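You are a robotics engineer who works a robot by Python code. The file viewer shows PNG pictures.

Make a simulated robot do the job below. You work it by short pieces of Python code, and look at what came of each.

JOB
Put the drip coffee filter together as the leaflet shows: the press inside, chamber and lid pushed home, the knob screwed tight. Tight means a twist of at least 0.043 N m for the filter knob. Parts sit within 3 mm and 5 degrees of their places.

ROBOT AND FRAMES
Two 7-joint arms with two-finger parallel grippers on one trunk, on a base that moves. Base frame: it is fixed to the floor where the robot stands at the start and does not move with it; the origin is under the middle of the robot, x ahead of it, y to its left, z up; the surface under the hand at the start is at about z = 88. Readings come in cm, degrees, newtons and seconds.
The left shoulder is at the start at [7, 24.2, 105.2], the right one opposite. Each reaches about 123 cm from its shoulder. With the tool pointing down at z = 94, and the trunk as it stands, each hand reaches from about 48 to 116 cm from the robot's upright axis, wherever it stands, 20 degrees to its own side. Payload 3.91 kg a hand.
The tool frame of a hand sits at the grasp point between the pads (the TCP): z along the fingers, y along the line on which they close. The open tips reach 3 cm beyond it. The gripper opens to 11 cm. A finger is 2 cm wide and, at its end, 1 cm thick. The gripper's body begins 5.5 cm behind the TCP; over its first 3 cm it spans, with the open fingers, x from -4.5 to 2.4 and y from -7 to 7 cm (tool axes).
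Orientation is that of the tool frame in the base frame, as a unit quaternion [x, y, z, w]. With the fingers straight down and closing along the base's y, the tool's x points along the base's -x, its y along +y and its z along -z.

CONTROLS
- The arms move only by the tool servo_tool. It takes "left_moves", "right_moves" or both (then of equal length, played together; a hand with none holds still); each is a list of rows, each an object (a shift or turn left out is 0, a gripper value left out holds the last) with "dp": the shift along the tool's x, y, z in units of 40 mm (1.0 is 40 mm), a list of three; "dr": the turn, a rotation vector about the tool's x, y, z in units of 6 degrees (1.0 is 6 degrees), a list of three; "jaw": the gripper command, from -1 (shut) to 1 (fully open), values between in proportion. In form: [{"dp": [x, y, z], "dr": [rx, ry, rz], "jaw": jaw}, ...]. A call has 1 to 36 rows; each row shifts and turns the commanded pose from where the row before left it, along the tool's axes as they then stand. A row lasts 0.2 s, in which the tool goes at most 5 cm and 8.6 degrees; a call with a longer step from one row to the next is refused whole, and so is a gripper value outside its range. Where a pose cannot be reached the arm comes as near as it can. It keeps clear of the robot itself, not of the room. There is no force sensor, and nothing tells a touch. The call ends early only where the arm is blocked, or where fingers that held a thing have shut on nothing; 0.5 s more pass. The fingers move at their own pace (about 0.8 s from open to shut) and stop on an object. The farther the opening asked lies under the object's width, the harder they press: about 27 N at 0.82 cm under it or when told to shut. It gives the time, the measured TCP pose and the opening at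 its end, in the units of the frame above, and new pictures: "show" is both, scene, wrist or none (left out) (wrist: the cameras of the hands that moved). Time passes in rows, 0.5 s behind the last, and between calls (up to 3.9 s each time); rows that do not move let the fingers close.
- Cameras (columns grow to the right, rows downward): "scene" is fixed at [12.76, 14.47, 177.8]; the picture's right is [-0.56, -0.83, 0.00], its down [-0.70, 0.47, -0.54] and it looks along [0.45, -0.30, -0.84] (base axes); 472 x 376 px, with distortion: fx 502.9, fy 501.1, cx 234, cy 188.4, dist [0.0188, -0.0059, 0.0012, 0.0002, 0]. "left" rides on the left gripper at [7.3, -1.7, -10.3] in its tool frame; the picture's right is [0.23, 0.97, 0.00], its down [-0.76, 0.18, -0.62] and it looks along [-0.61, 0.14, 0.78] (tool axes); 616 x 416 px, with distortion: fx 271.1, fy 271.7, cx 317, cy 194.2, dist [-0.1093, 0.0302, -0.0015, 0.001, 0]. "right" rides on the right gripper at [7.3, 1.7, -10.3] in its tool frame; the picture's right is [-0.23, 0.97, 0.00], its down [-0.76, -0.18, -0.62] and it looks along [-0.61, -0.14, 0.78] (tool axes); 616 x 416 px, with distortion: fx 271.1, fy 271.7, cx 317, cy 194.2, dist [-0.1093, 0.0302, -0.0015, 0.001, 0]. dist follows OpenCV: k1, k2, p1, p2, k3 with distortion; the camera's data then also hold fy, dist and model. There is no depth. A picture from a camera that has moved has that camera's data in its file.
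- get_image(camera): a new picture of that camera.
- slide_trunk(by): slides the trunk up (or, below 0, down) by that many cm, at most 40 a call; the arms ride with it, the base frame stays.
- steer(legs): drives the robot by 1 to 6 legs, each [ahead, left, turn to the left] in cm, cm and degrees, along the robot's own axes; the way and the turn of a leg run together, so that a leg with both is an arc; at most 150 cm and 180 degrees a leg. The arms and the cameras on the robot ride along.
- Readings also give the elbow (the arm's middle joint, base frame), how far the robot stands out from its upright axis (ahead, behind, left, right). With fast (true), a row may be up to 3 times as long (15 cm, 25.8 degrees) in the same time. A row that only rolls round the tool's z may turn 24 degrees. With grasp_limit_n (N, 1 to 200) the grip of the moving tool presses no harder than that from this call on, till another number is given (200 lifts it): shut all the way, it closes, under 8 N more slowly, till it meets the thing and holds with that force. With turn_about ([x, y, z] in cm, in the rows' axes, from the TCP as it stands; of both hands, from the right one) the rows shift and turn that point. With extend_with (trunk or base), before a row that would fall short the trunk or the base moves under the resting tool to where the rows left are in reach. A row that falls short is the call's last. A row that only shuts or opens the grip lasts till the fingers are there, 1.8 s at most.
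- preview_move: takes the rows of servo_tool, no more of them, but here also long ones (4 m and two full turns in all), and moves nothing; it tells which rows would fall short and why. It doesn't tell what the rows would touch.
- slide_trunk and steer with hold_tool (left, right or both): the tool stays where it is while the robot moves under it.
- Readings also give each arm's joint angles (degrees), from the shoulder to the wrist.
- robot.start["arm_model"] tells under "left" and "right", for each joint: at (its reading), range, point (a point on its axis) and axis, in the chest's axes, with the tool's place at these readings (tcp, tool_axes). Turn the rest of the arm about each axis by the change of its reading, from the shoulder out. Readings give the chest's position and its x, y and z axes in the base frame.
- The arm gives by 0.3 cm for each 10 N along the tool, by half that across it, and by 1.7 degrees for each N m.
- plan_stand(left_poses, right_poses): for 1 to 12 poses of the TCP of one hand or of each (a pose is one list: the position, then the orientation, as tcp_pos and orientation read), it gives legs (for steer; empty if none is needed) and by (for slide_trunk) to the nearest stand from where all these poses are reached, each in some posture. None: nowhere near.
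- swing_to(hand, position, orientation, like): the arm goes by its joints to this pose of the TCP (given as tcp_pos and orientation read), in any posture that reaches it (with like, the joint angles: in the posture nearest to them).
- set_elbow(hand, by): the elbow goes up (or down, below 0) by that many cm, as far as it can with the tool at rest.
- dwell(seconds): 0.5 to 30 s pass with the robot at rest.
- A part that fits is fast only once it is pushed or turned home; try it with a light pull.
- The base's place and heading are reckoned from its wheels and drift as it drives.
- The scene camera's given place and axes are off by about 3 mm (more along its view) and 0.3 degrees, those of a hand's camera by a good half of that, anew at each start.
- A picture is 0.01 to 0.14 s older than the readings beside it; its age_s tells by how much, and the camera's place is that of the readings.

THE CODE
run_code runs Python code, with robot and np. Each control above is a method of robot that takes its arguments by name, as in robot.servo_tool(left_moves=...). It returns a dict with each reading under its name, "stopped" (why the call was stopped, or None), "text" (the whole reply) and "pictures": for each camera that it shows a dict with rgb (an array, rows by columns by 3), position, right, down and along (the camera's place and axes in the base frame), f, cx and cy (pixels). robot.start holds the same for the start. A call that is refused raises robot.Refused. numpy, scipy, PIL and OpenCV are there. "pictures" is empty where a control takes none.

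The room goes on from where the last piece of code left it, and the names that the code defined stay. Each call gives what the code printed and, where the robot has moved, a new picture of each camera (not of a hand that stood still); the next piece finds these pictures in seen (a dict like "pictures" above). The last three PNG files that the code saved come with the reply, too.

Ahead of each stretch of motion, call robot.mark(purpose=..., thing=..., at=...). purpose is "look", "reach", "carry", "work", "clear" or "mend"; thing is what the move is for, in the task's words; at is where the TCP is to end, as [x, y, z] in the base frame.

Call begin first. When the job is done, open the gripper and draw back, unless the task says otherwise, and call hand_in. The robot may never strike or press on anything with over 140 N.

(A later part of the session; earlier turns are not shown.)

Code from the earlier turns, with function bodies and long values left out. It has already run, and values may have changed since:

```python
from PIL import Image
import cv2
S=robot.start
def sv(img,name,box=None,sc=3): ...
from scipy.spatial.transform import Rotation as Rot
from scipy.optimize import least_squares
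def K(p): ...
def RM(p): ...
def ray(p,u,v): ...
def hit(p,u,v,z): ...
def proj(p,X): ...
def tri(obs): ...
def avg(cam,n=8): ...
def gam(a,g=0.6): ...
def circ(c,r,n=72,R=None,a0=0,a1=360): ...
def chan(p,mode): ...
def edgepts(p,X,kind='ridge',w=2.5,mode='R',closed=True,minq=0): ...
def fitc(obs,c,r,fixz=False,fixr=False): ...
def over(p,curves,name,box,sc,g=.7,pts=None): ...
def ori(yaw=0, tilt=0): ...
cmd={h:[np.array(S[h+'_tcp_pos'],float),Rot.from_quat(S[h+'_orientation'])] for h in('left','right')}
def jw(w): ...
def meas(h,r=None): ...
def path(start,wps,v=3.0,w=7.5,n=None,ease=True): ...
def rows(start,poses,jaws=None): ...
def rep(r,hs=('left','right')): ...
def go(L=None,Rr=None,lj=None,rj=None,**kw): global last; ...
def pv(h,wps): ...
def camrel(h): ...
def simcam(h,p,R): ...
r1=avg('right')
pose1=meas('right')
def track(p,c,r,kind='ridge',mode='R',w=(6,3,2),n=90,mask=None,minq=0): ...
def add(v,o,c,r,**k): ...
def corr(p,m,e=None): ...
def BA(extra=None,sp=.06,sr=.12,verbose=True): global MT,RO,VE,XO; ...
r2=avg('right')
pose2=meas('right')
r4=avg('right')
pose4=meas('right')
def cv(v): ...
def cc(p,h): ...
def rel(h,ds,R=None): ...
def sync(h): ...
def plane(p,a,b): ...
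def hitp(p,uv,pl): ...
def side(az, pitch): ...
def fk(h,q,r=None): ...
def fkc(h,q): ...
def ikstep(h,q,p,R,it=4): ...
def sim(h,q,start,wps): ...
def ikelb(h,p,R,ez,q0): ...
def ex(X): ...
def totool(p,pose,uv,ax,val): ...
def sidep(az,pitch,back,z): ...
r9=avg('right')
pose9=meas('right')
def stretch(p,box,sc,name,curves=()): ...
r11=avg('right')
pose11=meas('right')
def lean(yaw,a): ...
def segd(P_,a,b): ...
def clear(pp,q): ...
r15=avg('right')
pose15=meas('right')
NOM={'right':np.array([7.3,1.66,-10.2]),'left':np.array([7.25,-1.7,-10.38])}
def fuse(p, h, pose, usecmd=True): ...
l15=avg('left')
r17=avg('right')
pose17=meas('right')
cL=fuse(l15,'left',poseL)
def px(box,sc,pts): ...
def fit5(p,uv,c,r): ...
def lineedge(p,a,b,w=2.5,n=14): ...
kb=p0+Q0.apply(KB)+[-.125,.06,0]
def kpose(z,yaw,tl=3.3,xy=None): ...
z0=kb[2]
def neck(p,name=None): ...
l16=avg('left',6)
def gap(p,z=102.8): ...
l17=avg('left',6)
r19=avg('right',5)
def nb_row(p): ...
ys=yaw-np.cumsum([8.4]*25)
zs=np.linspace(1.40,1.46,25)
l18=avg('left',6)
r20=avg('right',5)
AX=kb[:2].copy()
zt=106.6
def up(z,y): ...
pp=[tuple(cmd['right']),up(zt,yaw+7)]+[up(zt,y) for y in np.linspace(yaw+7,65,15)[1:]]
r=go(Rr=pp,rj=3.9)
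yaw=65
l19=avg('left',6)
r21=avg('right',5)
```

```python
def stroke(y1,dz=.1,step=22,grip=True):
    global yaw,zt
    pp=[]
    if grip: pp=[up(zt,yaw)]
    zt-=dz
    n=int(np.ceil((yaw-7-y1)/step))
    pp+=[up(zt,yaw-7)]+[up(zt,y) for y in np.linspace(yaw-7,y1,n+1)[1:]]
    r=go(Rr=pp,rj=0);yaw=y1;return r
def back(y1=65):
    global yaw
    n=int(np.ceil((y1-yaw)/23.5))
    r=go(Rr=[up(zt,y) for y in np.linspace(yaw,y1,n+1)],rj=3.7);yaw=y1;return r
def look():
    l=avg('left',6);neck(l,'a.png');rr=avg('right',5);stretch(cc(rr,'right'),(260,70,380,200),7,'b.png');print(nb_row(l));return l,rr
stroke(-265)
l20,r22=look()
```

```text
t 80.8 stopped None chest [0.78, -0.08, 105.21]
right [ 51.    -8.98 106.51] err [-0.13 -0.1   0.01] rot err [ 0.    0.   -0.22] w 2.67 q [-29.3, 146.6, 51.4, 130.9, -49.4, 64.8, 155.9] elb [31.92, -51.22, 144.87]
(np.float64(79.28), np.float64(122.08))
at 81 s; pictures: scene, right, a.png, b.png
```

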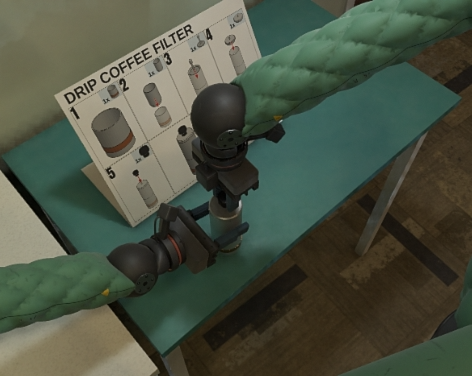

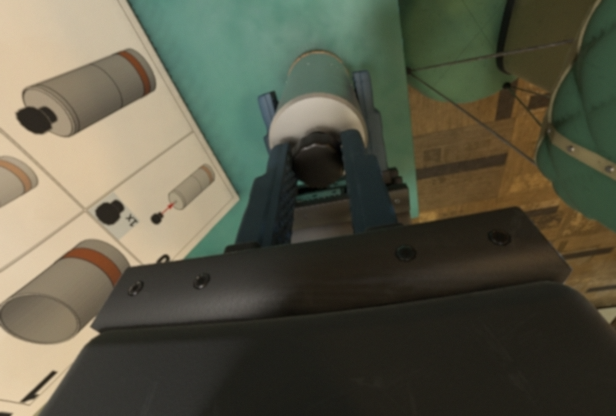

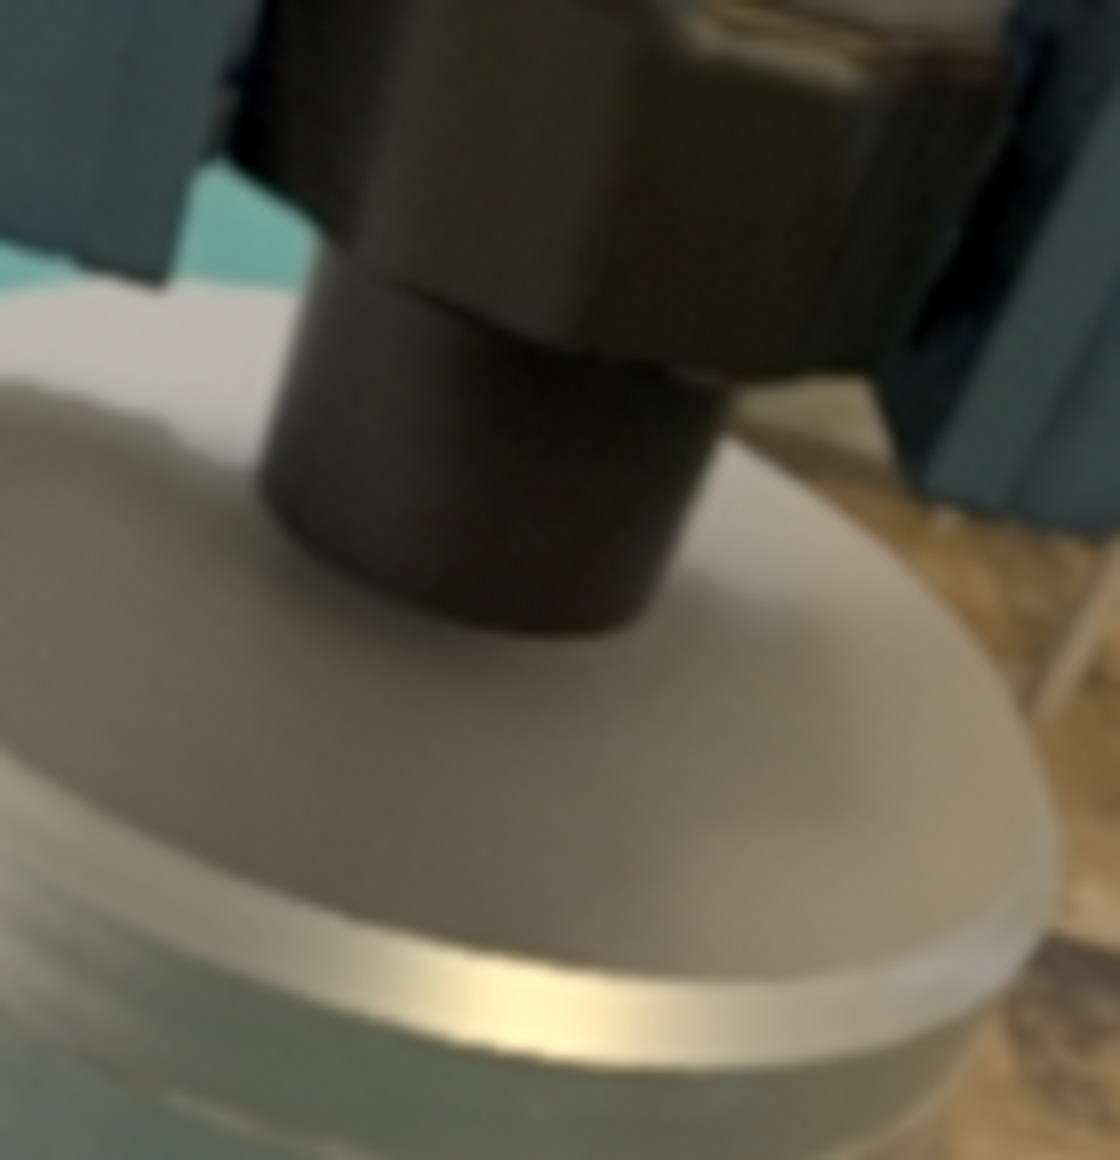

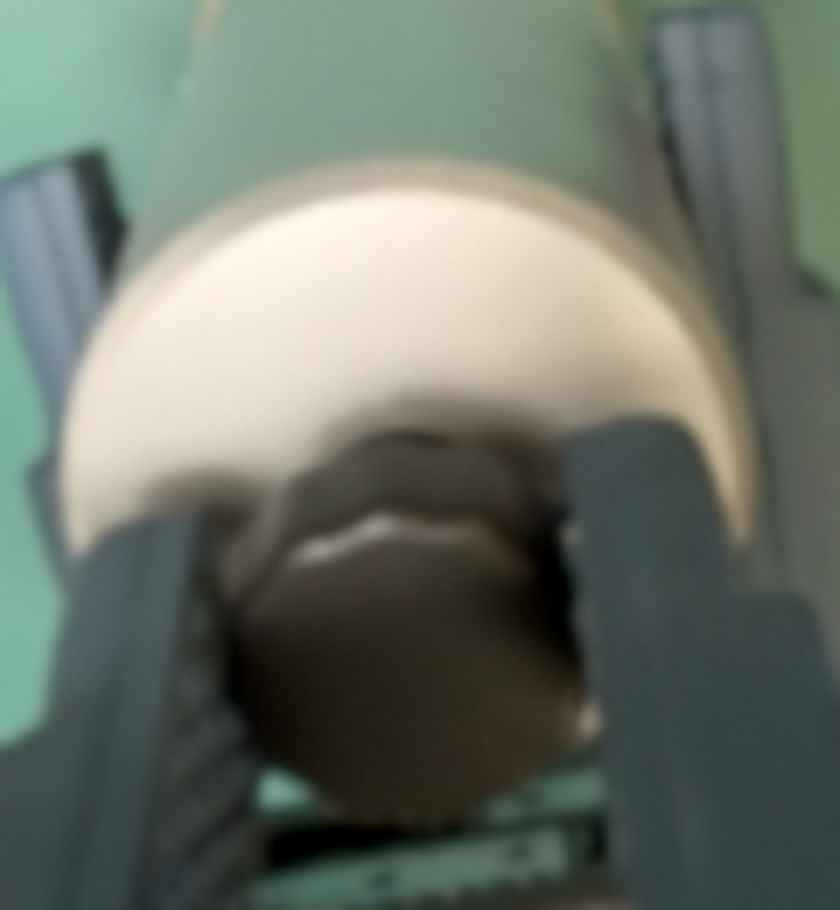

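```python
prev=nb_row(l20);hist=[l20]
for k in range(2):
    r=back()
    if r['stopped']:break
    r=stroke(-265)
    l,rr=look();hist.append(l);cur=nb_row(l);d=(cur[0]-prev[0])-.7*(cur[1]-prev[1]);prev=cur;print('sank px',d)
    if r['stopped'] or d<2.2:break
```

```text
t 85.4 stopped None chest [0.82, -0.11, 105.17]
right [ 51.17  -8.86 106.51] err [0.04 0.02 0.01] rot err [ 0.22 -0.13  0.09] w 3.68 q [-58.3, 137.0, 83.6, 130.8, -63.0, 86.7, -159.3] elb [42.83, -58.35, 127.07]
t 90.7 stopped None chest [0.75, -0.07, 105.16]
right [ 51.09  -8.89 106.33] err [-0.04 -0.01 -0.07] rot err [-0.16 -0.01 -0.06] w 2.7 q [-29.5, 146.6, 51.6, 130.8, -49.4, 65.0, 155.7] elb [32.25, -51.56, 144.76]
(np.float64(77.37), np.float64(118.32))
sank px 0.7220000000000066
at 91 s; pictures: scene, a.png, b.png
```

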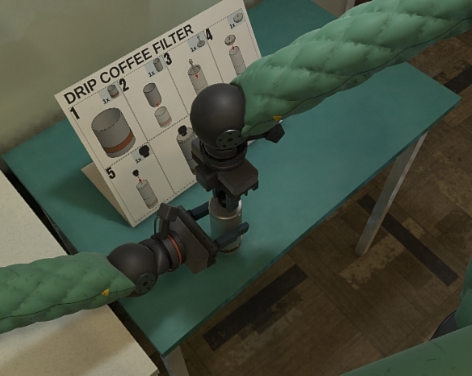

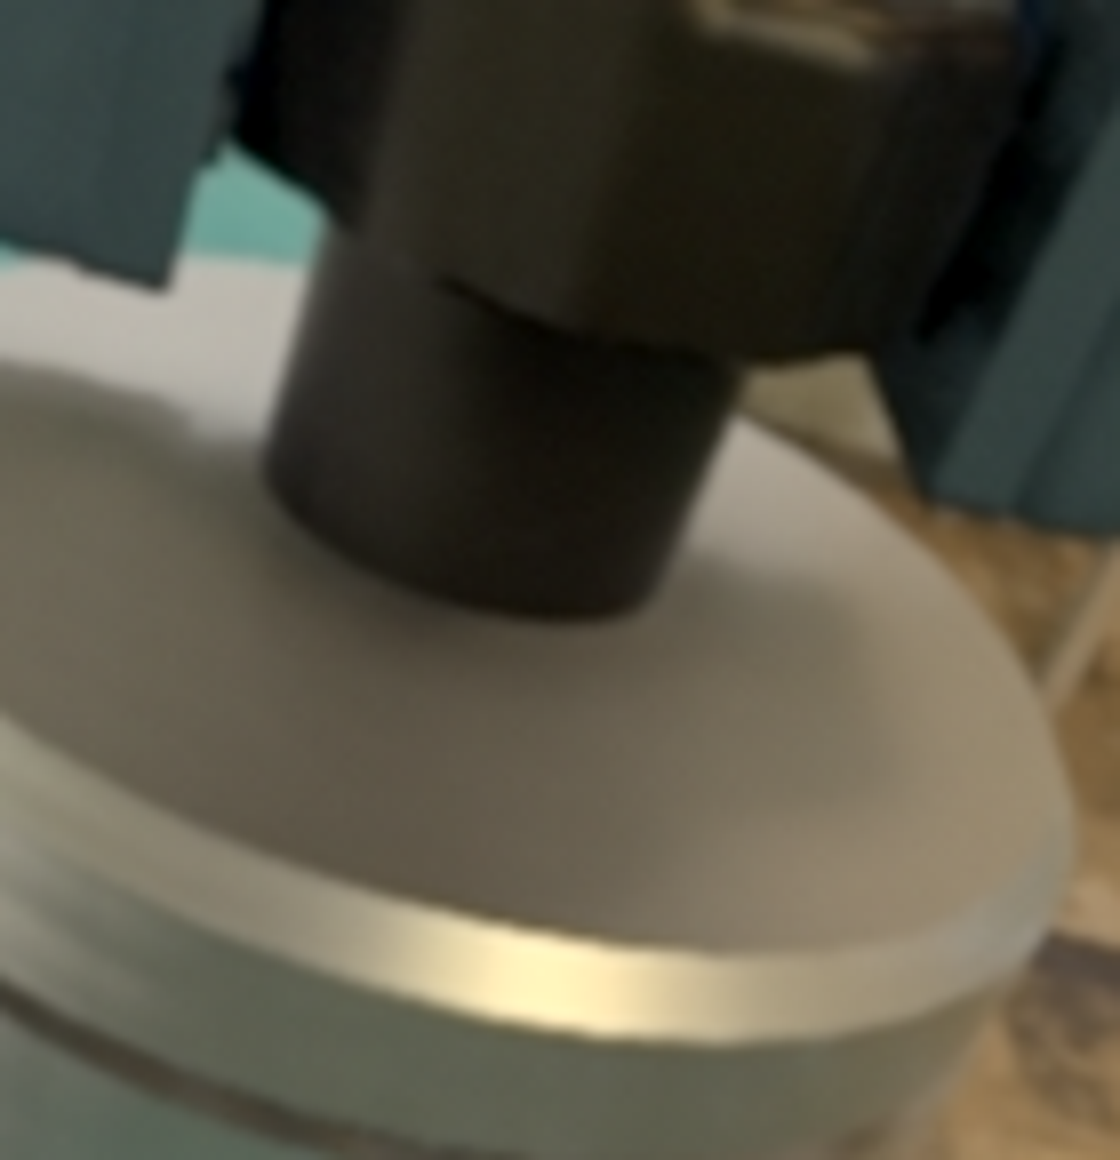

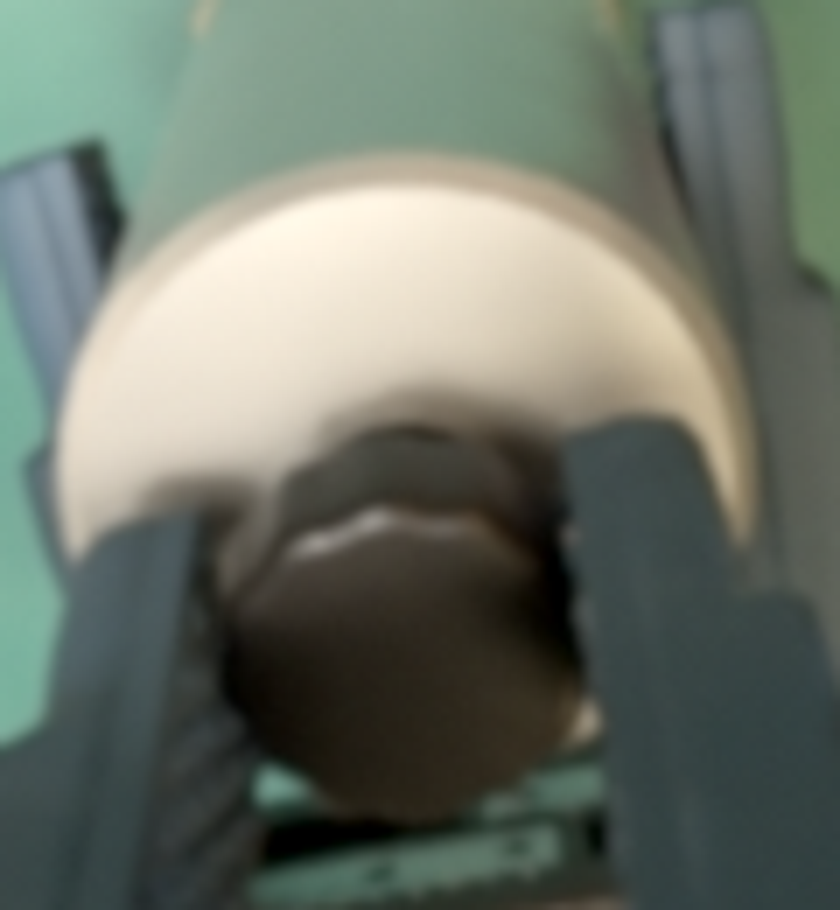

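```python
robot.mark(purpose='mend',thing='lid',at=[51.1,-8.9,106.2])
r=go(Rr=[up(zt-d,yaw) for d in (0,.3,.55,.8)],rj=0,grasp_limit_n=200)
l21,r23=look()
im=np.concatenate([gam(p['rgbf'][0:240,240:440]) for p in (l20,hist[-1],l21)],1);sv(im,'c.png',None,2.6)
```

```text
t 91.7 stopped None chest [0.68, -0.01, 105.19]
right [ 51.07  -8.93 106.33] err [-0.06 -0.05  0.73] rot err [-0.08 -0.08 -0.06] w 2.62 q [-32.5, 144.8, 54.7, 130.8, -51.7, 67.2, 158.0] elb [33.49, -52.96, 143.09]
(np.float64(81.18), np.float64(122.08))
at 92 s; pictures: scene, a.png, b.png, c.png
```

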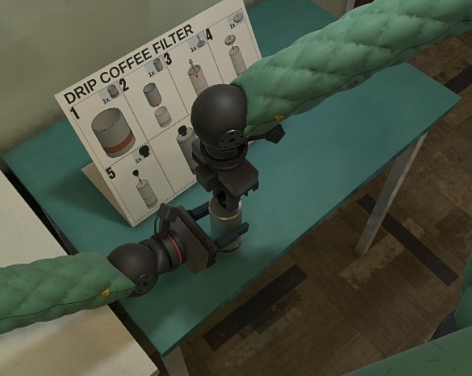

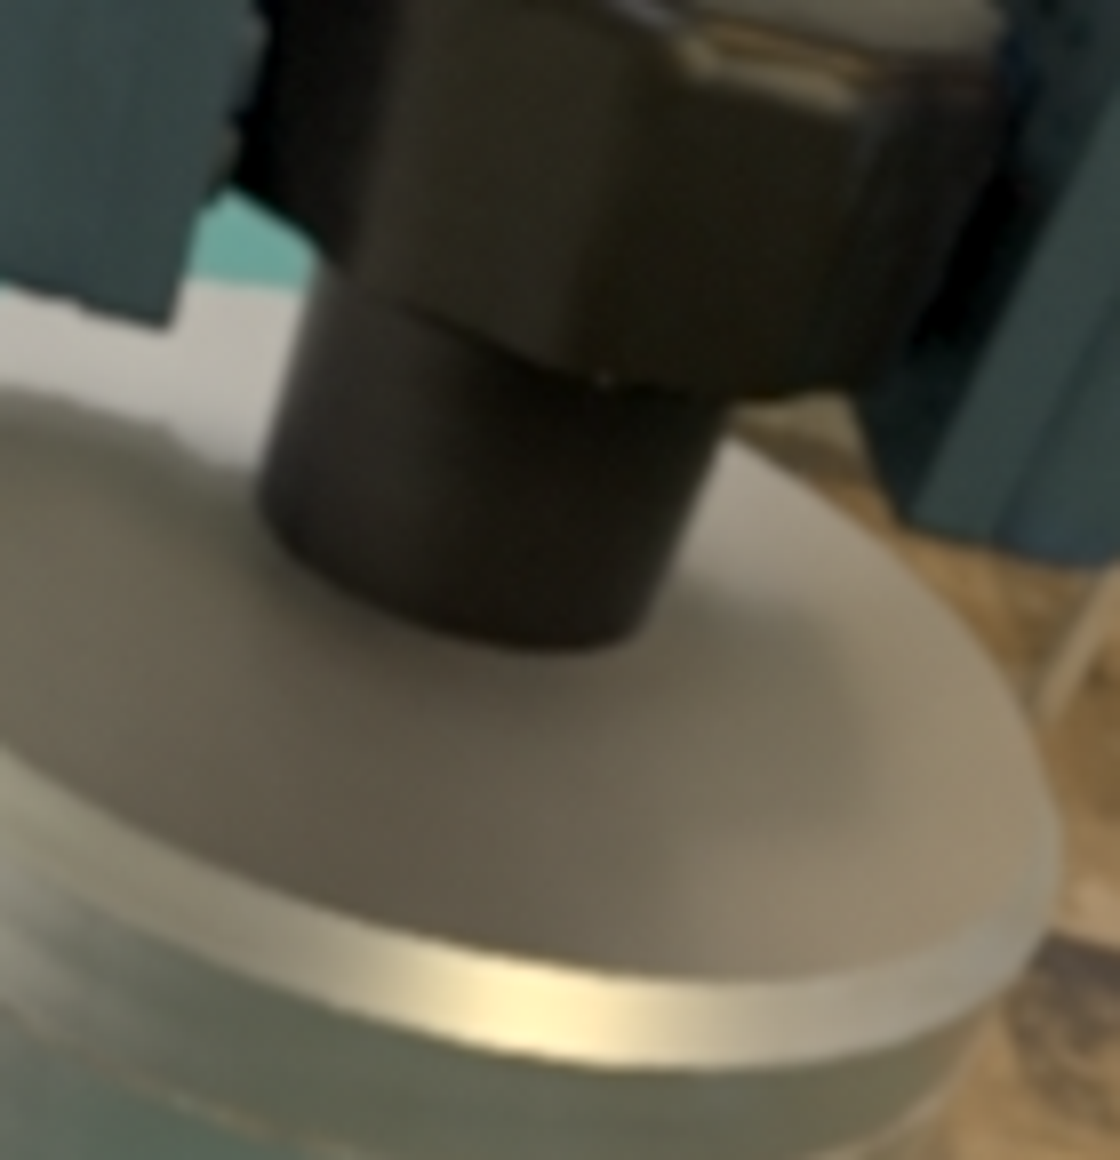

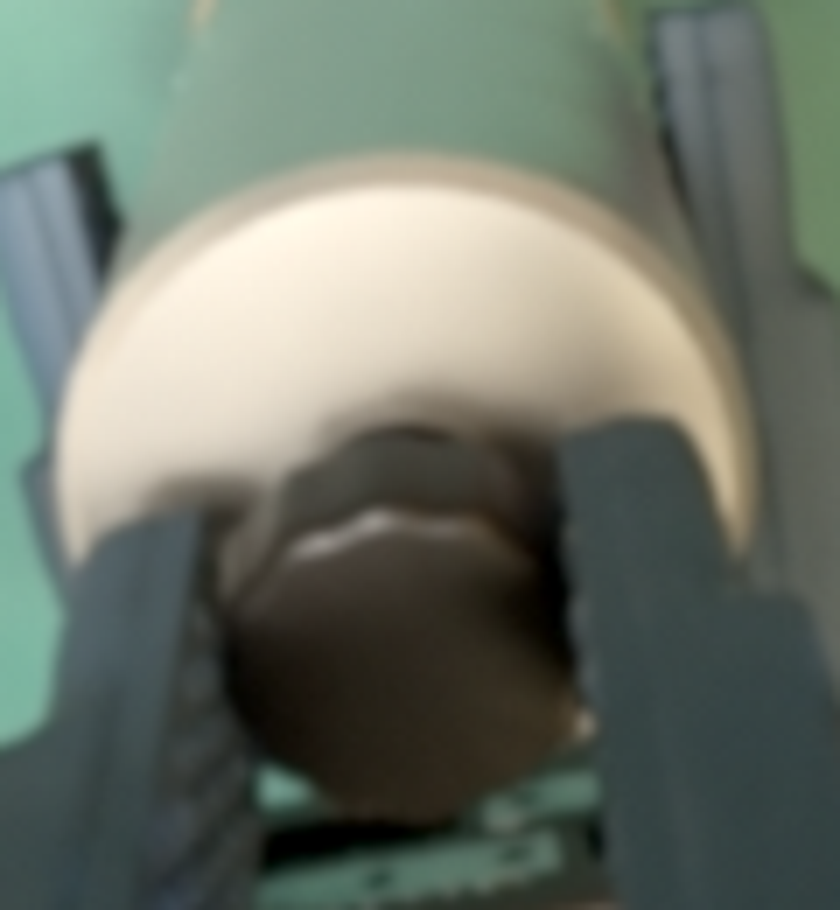

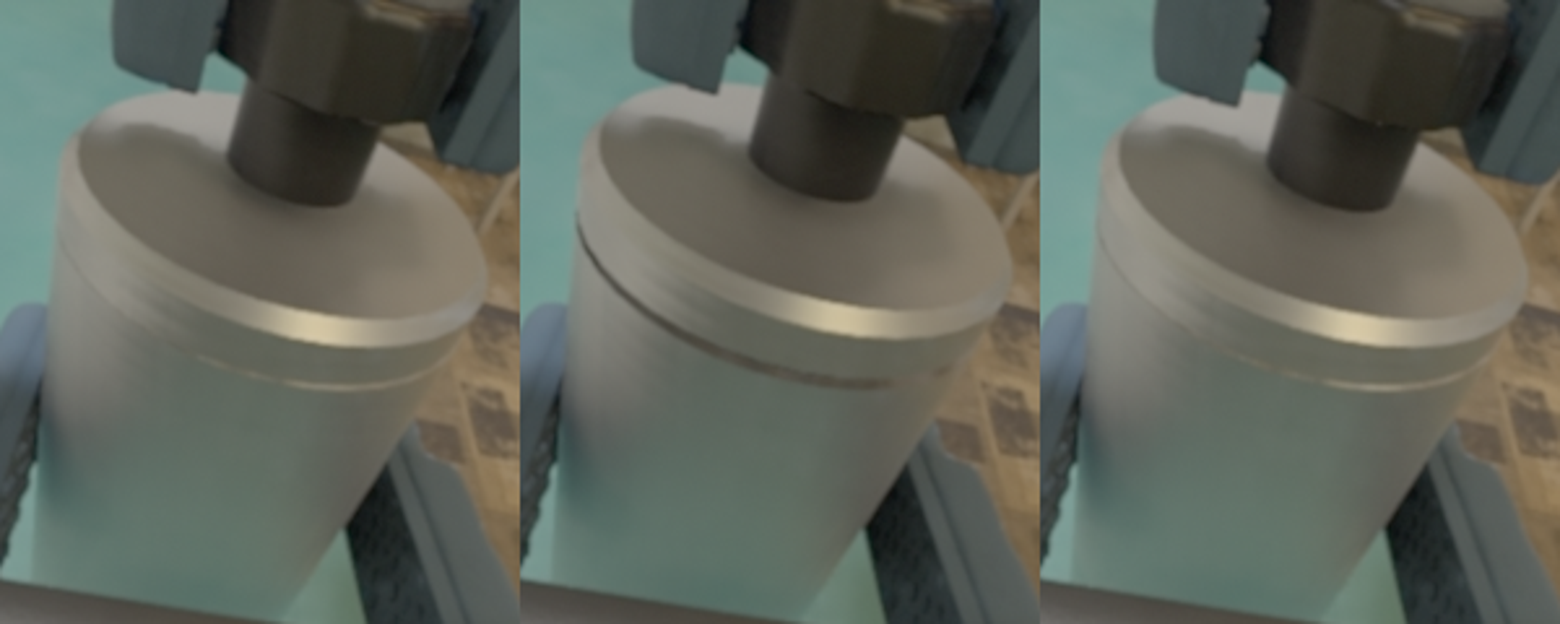

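```python
def lidfit(p,c0):
    c=neck(p);x=np.array([*c0,0,0.]);O=c['position']
    for w in (3,2,1.5):
        R_=Rot.from_rotvec([-x[4],x[3],0]).as_matrix()
        X=circ(x[:3],2.75,180,R=R_);e=edgepts(c,X,'abs',w,'R',minq=2.0)
        e=e[~((e[:,0]>280)&(e[:,0]<392)&(e[:,1]<60))] if p is not l15 else e
        D=np.array([ray(c,*q) for q in e])
        def res(x):
            n=np.array([x[3],x[4],1]);t=((x[:3]-O)@n)/(D@n);H=O+D*t[:,None];u=H-x[:3];Hn=x[:3]+2.75*u/np.linalg.norm(u,axis=1)[:,None]
            return np.r_[np.linalg.norm(proj(c,Hn)-e,axis=1)*np.sign(np.linalg.norm(u,axis=1)-2.75)]
        s=least_squares(res,x,loss='cauchy',f_scale=.4);x=s.x
    print(np.round(x[:3],3),np.round(np.degrees(x[3:]),2),len(e),np.median(abs(s.fun)));return x,Rot.from_rotvec([-x[4],x[3],0]).as_matrix()
xa,Ra=lidfit(l15,[51.01,-8.9,102.38]);xb,Rb=lidfit(l21,[51.04,-9.0,102.38])
stretch(neck(l15),(320,30,390,95),14,'a.png',[circ(xa[:3],.3,24,R=Ra),circ(xa[:3],2.75,180,R=Ra)])
stretch(neck(l21),(310,25,400,100),13,'b.png',[circ(xb[:3],.91,R=Rb),circ(xb[:3]+[0,0,.15],.91,R=Rb),circ(xb[:3],2.75,180,R=Rb)])
stretch(neck(l21),(255,0,435,165),6,'c.png',[circ(xb[:3],.91,R=Rb),circ(xb[:3],2.75,180,R=Rb)])
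```

```text
[ 51.018  -8.962 102.351] [0.2  0.29] 175 0.11792138866125874
[ 51.03   -9.038 102.361] [0.15 0.17] 112 0.11680029292229513
at 92 s; pictures: a.png, b.png, c.png
```

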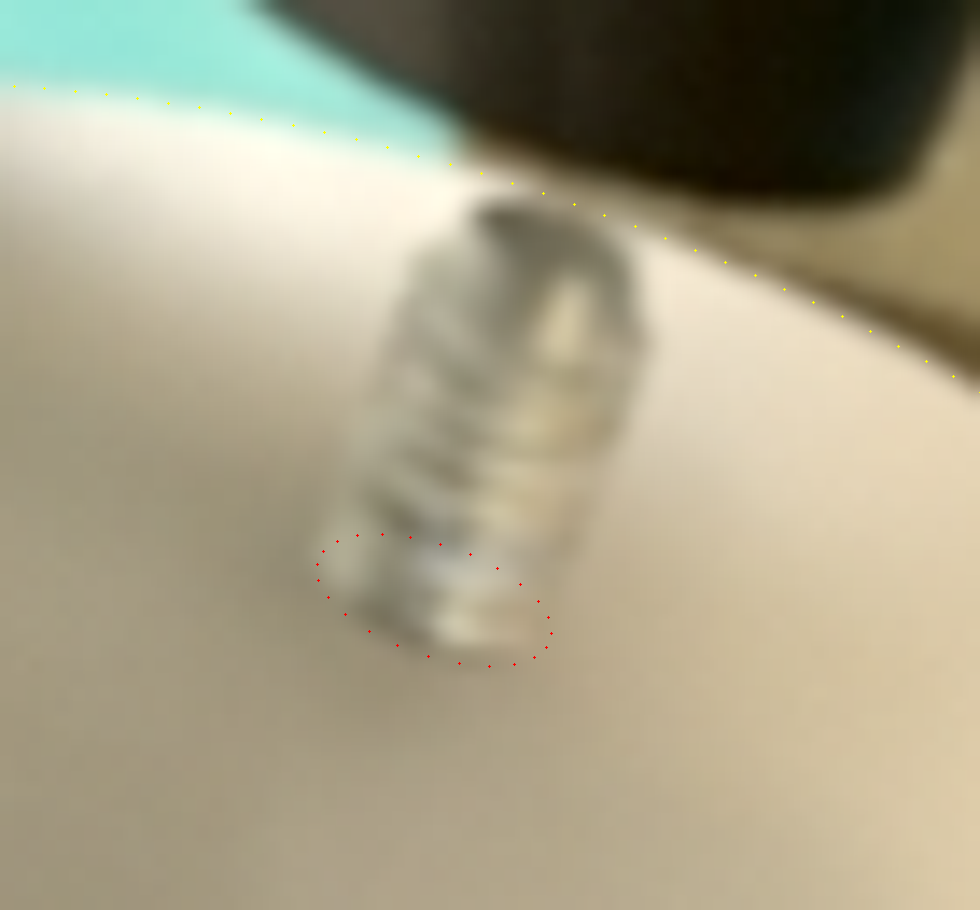

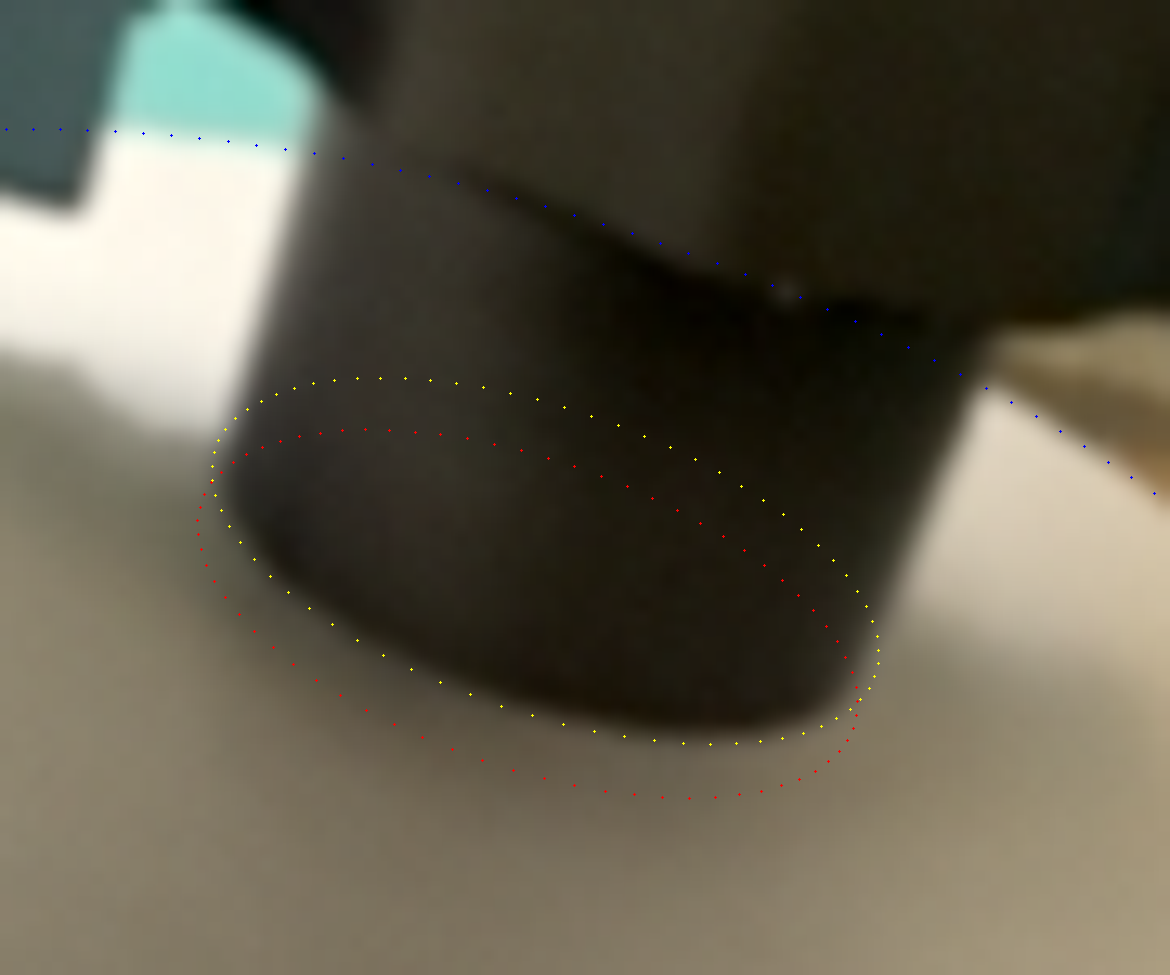

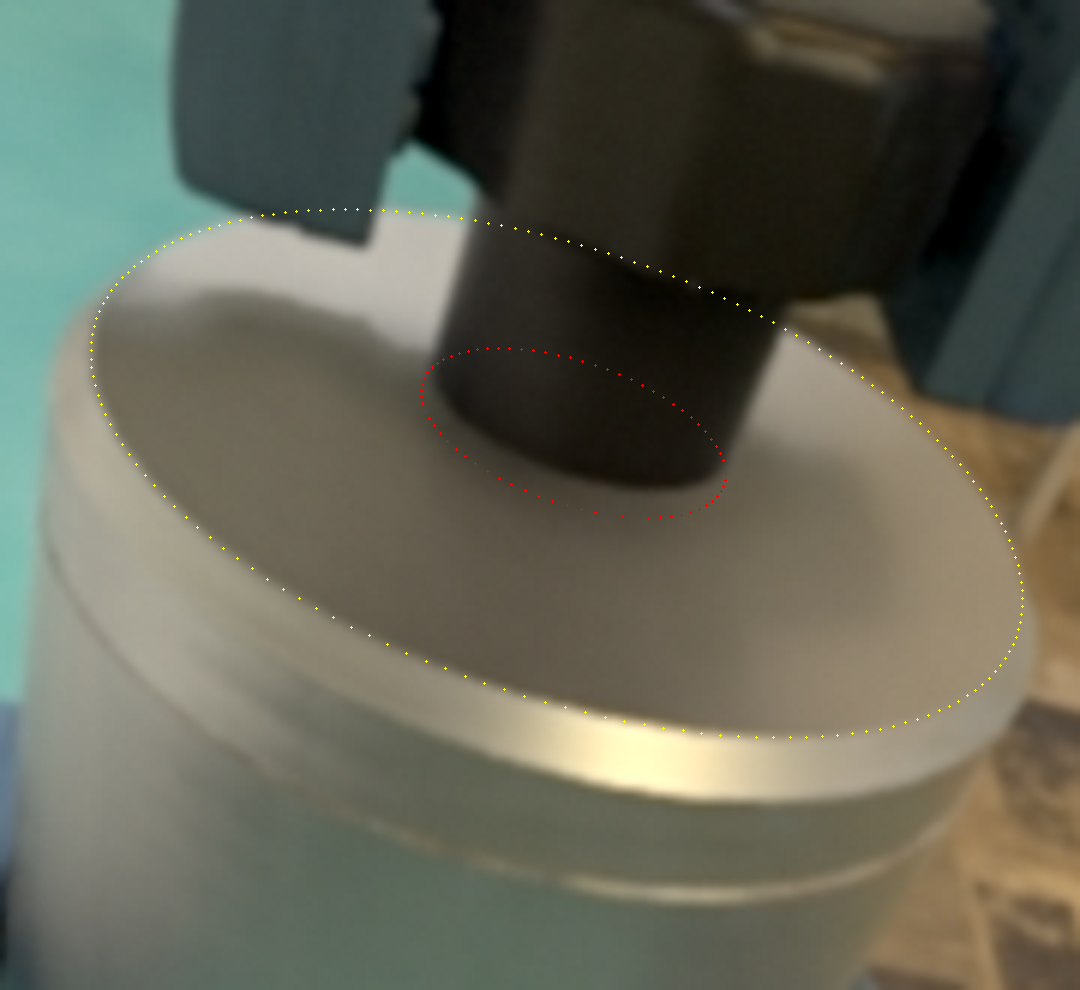

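```python
robot.mark(purpose='work',thing='knob',at=[51.1,-8.9,106.2])
zt=106.42
pp=[up(zt-.4,yaw),up(zt-.1,yaw),up(zt-.1,yaw),up(zt,yaw+7)]+[up(zt,y) for y in np.linspace(yaw+7,65,15)[1:]]
r=go(Rr=pp,rj=[0,0]+[3.7]*(len(pp)-2));yaw=65
l22,r24=look()
pp=[up(zt,yaw),up(zt-.15,yaw-3),up(zt-.25,yaw-10)]+[up(zt-.25,y) for y in np.linspace(yaw-10,-100,12)[1:]]
r=go(Rr=pp,rj=0,grasp_limit_n=7);yaw=-100;zt-=.25
l23,r25=look();stretch(neck(l23),(255,0,435,165),6,'a.png')
```

```text
t 96.4 stopped None chest [0.76, -0.05, 105.24]
right [ 51.03  -9.14 106.41] err [-0.1  -0.26 -0.01] rot err [-0.03  0.25 -0.16] w 3.73 q [-62.1, 136.7, 87.6, 130.9, -64.0, 89.6, -157.9] elb [44.18, -58.82, 124.56]
(np.float64(81.12), np.float64(122.15))
t 100.5 stopped None chest [0.71, 0.07, 105.29]
right [ 51.    -8.93 106.17] err [-0.13 -0.05  0.  ] rot err [-0.09 -0.07 -0.3 ] w 2.67 q [-37.7, 142.1, 60.6, 130.9, -54.9, 71.5, -3.2] elb [35.84, -55.05, 139.39]
(np.float64(77.89), np.float64(117.17))
at 100 s; pictures: scene, right, b.png, a.png
```

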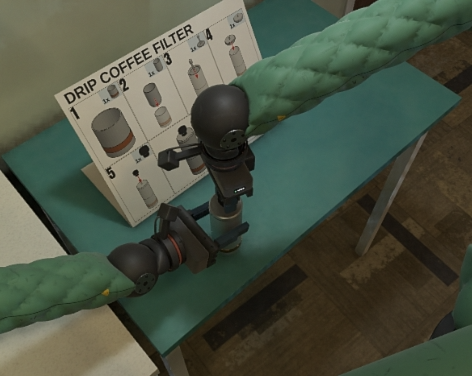

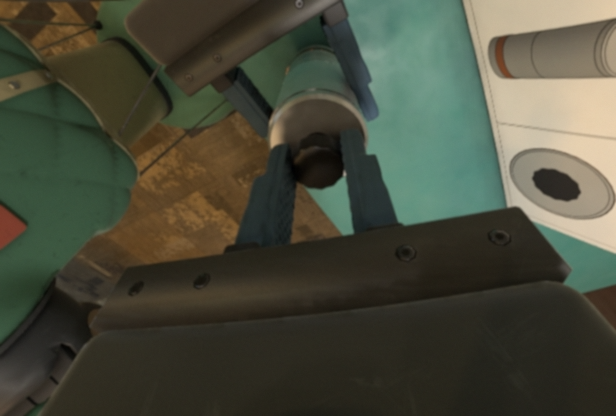

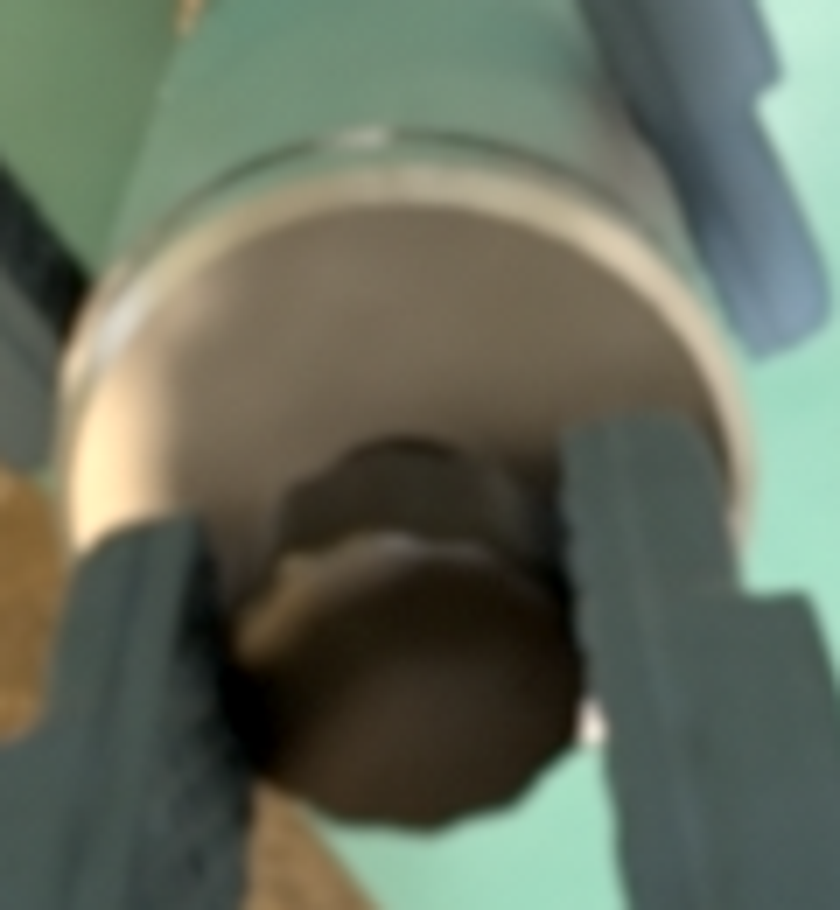

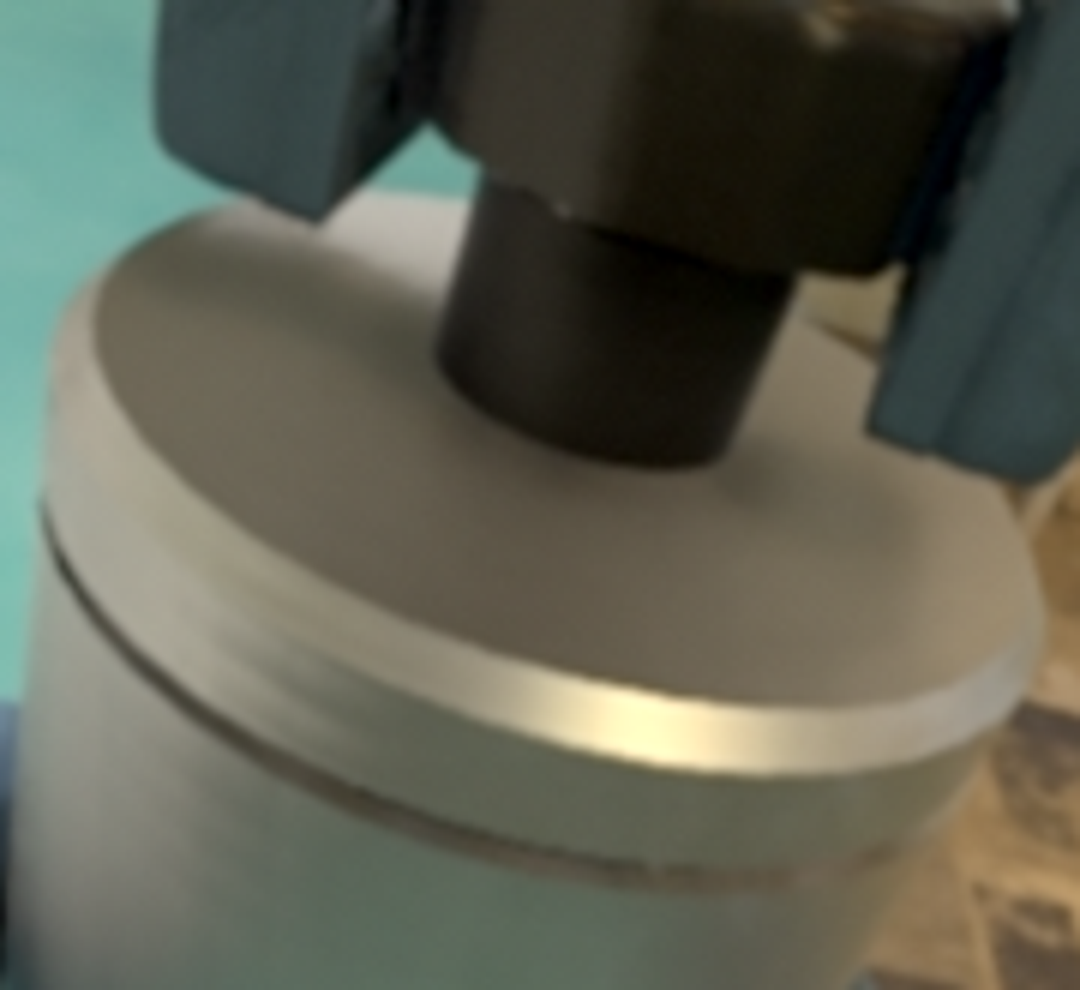

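```python
def relgap(p,c0,g=.15):
    x,R_=lidfit(p,c0);c=neck(p);O=c['position'];n=R_[:,2];dx=0
    for w in (3,2):
        e=edgepts(c,circ(x[:3]+g*n+[dx,0,0],.9,40,R=R_,a0=15,a1=160),'rise',w,'G')
        D=np.array([ray(c,*q) for q in e])
        def res(y):
            cc_=x[:3]+y[0]*n+[y[1],0,0];t=((cc_-O)@n)/(D@n);return (np.linalg.norm(O+D*t[:,None]-cc_,axis=1)-.9)*20
        s=least_squares(res,[g,dx],loss='cauchy',f_scale=.4);g,dx=s.x
    print('   gap',round(g,4),'dx',round(dx,3),len(e),round(np.median(abs(s.fun)),3));return g
for nm,p,z,g in [('on stud',l16,102.36,.4),('120',l17,102.36,.37),('330',l18,102.36,.31),('open',l19,102.36,.31),('660',l20,102.36,.22),('990 lid up',hist[-1],102.49,.15),('pressed',l21,102.36,.15),('open',l22,102.36,.15),('+165 lid up',l23,102.5,.15)]:
    print(nm);relgap(p,[51.03,-9.04,z],g)
```

```text
on stud
[ 51.084  -9.028 102.354] [ 0.31 -0.31] 116 0.10651216806822225
   gap 0.4071 dx 0.008 37 0.091
120
[ 51.09   -8.996 102.368] [ 0.14 -0.15] 111 0.12263983503270125
   gap 0.369 dx 0.012 40 0.138
330
[ 51.042  -9.039 102.356] [0.16 0.13] 109 0.11718462323561198
   gap 0.315 dx 0.01 40 0.126
open
[ 51.044  -9.024 102.363] [0.15 0.15] 117 0.10710232504410928
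   gap 0.3141 dx 0.013 40 0.127
660
[ 51.039  -9.038 102.357] [0.19 0.15] 109 0.09832275798302932
   gap 0.2232 dx 0.01 40 0.145
990 lid up
[ 51.034  -9.03  102.487] [0.2  0.17] 112 0.12341899166348007
   gap 0.167 dx 0.012 40 0.112
pressed
[ 51.03   -9.038 102.361] [0.15 0.19] 112 0.11536253142341577
   gap 0.1588 dx 0.005 40 0.126
open
[ 51.026  -9.034 102.362] [0.16 0.19] 117 0.1124961722750765
   gap 0.1624 dx 0.007 40 0.144
+165 lid up
[ 51.038  -9.047 102.492] [ 0.16 -0.37] 105 0.11988538879145472
   gap 0.126 dx 0.005 40 0.118
at 100 s; pictures: none, as the robot has not moved
```

```python
TC=dict(S['pictures']['right']);TC['position']=NOM['right'].copy()
Ms=[po[1].inv().apply(RM(im)) for im,po in((r1,pose1),(r2,pose2),(r4,pose4),(r9,pose9),(r11,pose11),(r15,pose15),(r17,pose17))]
TC['right'],TC['down'],TC['along']=np.mean(Ms,0);TC=cc(TC,'right')
def tcam(p):
    c=dict(TC);c['rgbf']=p['rgbf'];c['rgb']=p['rgb'];return c
def lidtool(p,z):
    c=tcam(p);x=np.array([0,0,z])
    for w in (3,2,1.5):
        e=edgepts(c,circ(x,2.95,70,a0=-72,a1=72),'fall',w,'RG',minq=1.)
        x=fitc([(c,e)],x,2.95,fixr=True)[0][:3]
    xz=fitc([(c,e)],[0,0,z],2.95,fixr=True,fixz=True)
    return x,xz[0][:3],xz[1],e
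ims=[]
for nm,p,z in [('open1 y65',r21,4.35),('end2 y95',r22,4.25),('end3 y95',rr,4.13),('pressed y95',r23,4.13),('open y65',r24,4.17),('y-100',r25,3.92)]:
    x,xz,m,e=lidtool(p,z);print(nm,x,xz,m)
    stretch(tcam(p),(262,40,378,195),4,'t.png',[circ([0,0,z],2.95),circ([0,0,z-2.7],1.39,36),circ([0,0,z+12.3],3.0)]);ims.append(np.array(Image.open('t.png')))
Image.fromarray(np.concatenate([np.concatenate(ims[:3],1),np.concatenate(ims[3:],1)],0)).save('a.png')
# background shift in the left camera = give of the left hand
def shift(a,b,box):
    A=chan(a,'m')[box[1]:box[3],box[0]:box[2]].astype(np.float32);B=chan(b,'m')[box[1]:box[3],box[0]:box[2]].astype(np.float32)
    W_=np.eye(2,3,dtype=np.float32);cv2.findTransformECC(A,B,W_,cv2.MOTION_TRANSLATION,(3,100,1e-6),None,1);return np.round(W_[:,2],2)
for nm,p in [('l15',l15),('l16',l16),('l17',l17),('l18',l18),('l19',l19),('l20',l20),('end3',hist[-1]),('l21',l21),('l23',l23)]:
    print(nm,'leaflet',shift(l22,p,(60,95,125,165)),'floor',shift(l22,p,(450,100,530,200)))
```

```text
open1 y65 [0.032 0.084 4.013] [-0.06   0.041  4.35 ] 0.267
end2 y95 [0.063 0.007 3.842] [-0.048 -0.039  4.25 ] 0.277
end3 y95 [ 1.140e-01 -3.000e-03  3.809e+00] [ 0.029 -0.036  4.13 ] 0.246
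pressed y95 [ 0.093 -0.014  3.869] [ 0.023 -0.045  4.13 ] 0.171
open y65 [0.089 0.059 3.785] [-0.015  0.007  4.17 ] 0.269
y-100 [-0.057 -0.016  4.064] [-0.015 -0.007  3.92 ] 0.145
l15 leaflet [0.12 0.14] floor [0.03 0.09]
l16 leaflet [ 0.23 -0.15] floor [-0.61  0.51]
l17 leaflet [0.45 0.06] floor [-0.2   0.21]
l18 leaflet [ 0.64 -0.05] floor [ 0.29 -0.04]
l19 leaflet [0.76 0.02] floor [0.29 0.21]
l20 leaflet [-0.12 -0.08] floor [-0.13 -0.02]
end3 leaflet [-0.14 -0.23] floor [-0.1  -0.23]
l21 leaflet [-0.03 -0.02] floor [ 0.21 -0.06]
l23 leaflet [-0.33  0.44] floor [-0.08  0.31]
at 100 s; pictures: t.png, a.png
```

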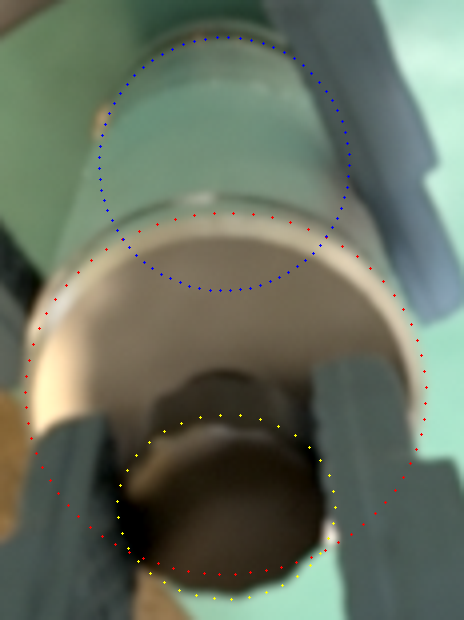

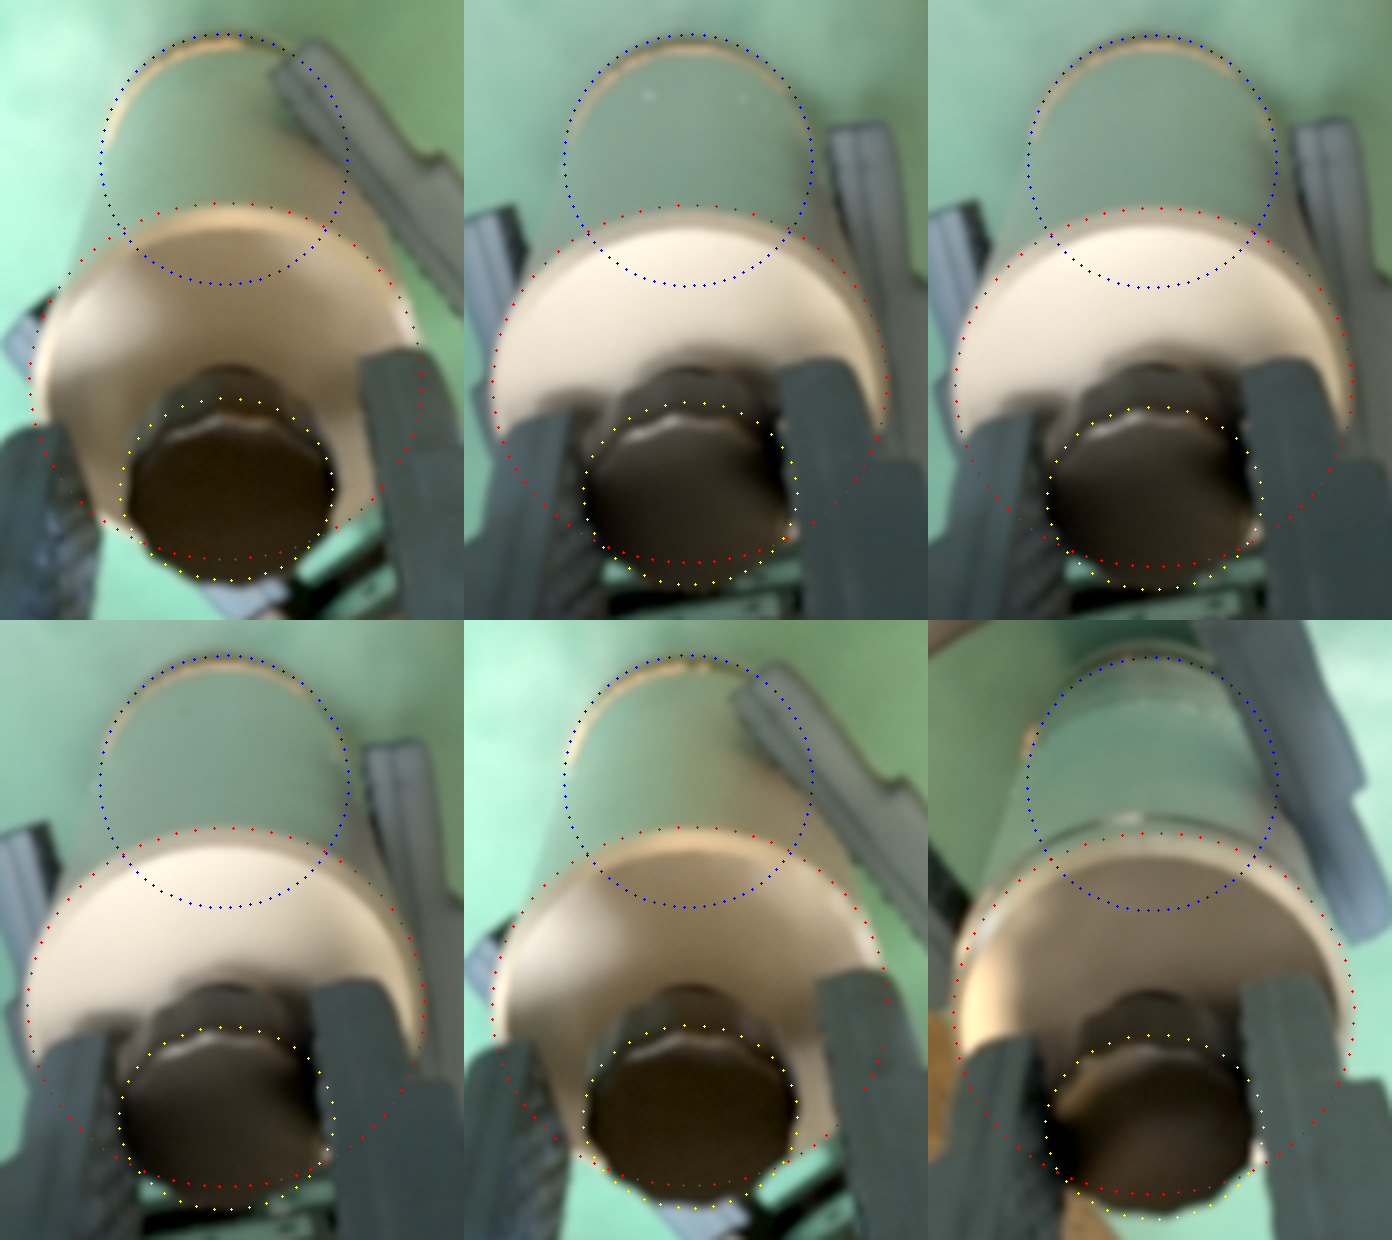

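```python
ims=[];dat=[]
for nm,p,z,yw in [('open1',r21,4.30,65),('end2',r22,4.21,95),('end3',rr,4.21,95),('pressed',r23,4.08,95),('open',r24,4.12,65),('y-100',r25,4.0,-100)]:
    c=tcam(p);a=p['rgbf'];q=dict(c);s_=(a[...,0]-a[...,2])/(a.sum(2)+10)*300;q['rgbf']=np.dstack([s_]*3)
    x=np.array([0,0,z+11.9])
    for w in (3,2):
        e=edgepts(q,circ(x,3.0,60,a0=-68,a1=68),'ridge',w,'R',minq=4.)
        f=fitc([(c,e)],x,3.0,fixr=True,fixz=True);x=f[0][:3]
    print(nm,yw,f);dat.append((yw,x[:2]))
    stretch(c,(280,38,356,98),6,'t.png',[circ(x,3.0)]);ims.append(np.array(Image.open('t.png')))
Image.fromarray(np.concatenate([np.concatenate(ims[:3],1),np.concatenate(ims[3:],1)],0)).save('a.png')
A=[];b=[]
for yw,x in dat:
    M=ori(yw).as_matrix().T[:2,:2];A.append(np.c_[M,np.eye(2)]);b.append(x)
sol=np.linalg.lstsq(np.vstack(A),np.concatenate(b),rcond=None)[0];print('band offset from roll axis (base xy), camera bias',sol,np.round(np.vstack(A)@sol-np.concatenate(b),2))
import os;os.remove('t.png')
```

```text
open1 65 (array([-0.091,  0.143, 16.2  ,  3.   ]), 0.085, 50)
end2 95 (array([-0.173,  0.017, 16.11 ,  3.   ]), 0.184, 60)
end3 95 (array([-1.070e-01,  1.000e-03,  1.611e+01,  3.000e+00]), 0.169, 59)
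pressed 95 (array([-6.800e-02, -5.000e-03,  1.598e+01,  3.000e+00]), 0.151, 56)
open 65 (array([-0.102,  0.071, 16.02 ,  3.   ]), 0.076, 48)
y-100 -100 (array([ 0.146, -0.124, 15.9  ,  3.   ]), 0.168, 51)
band offset from roll axis (base xy), camera bias [-0.06035102  0.14612207  0.02298464 -0.03120848] [ 0.01 -0.06  0.05 -0.   -0.02  0.02 -0.06  0.02  0.02  0.01  0.01  0.01]
at 100 s; pictures: a.png
```

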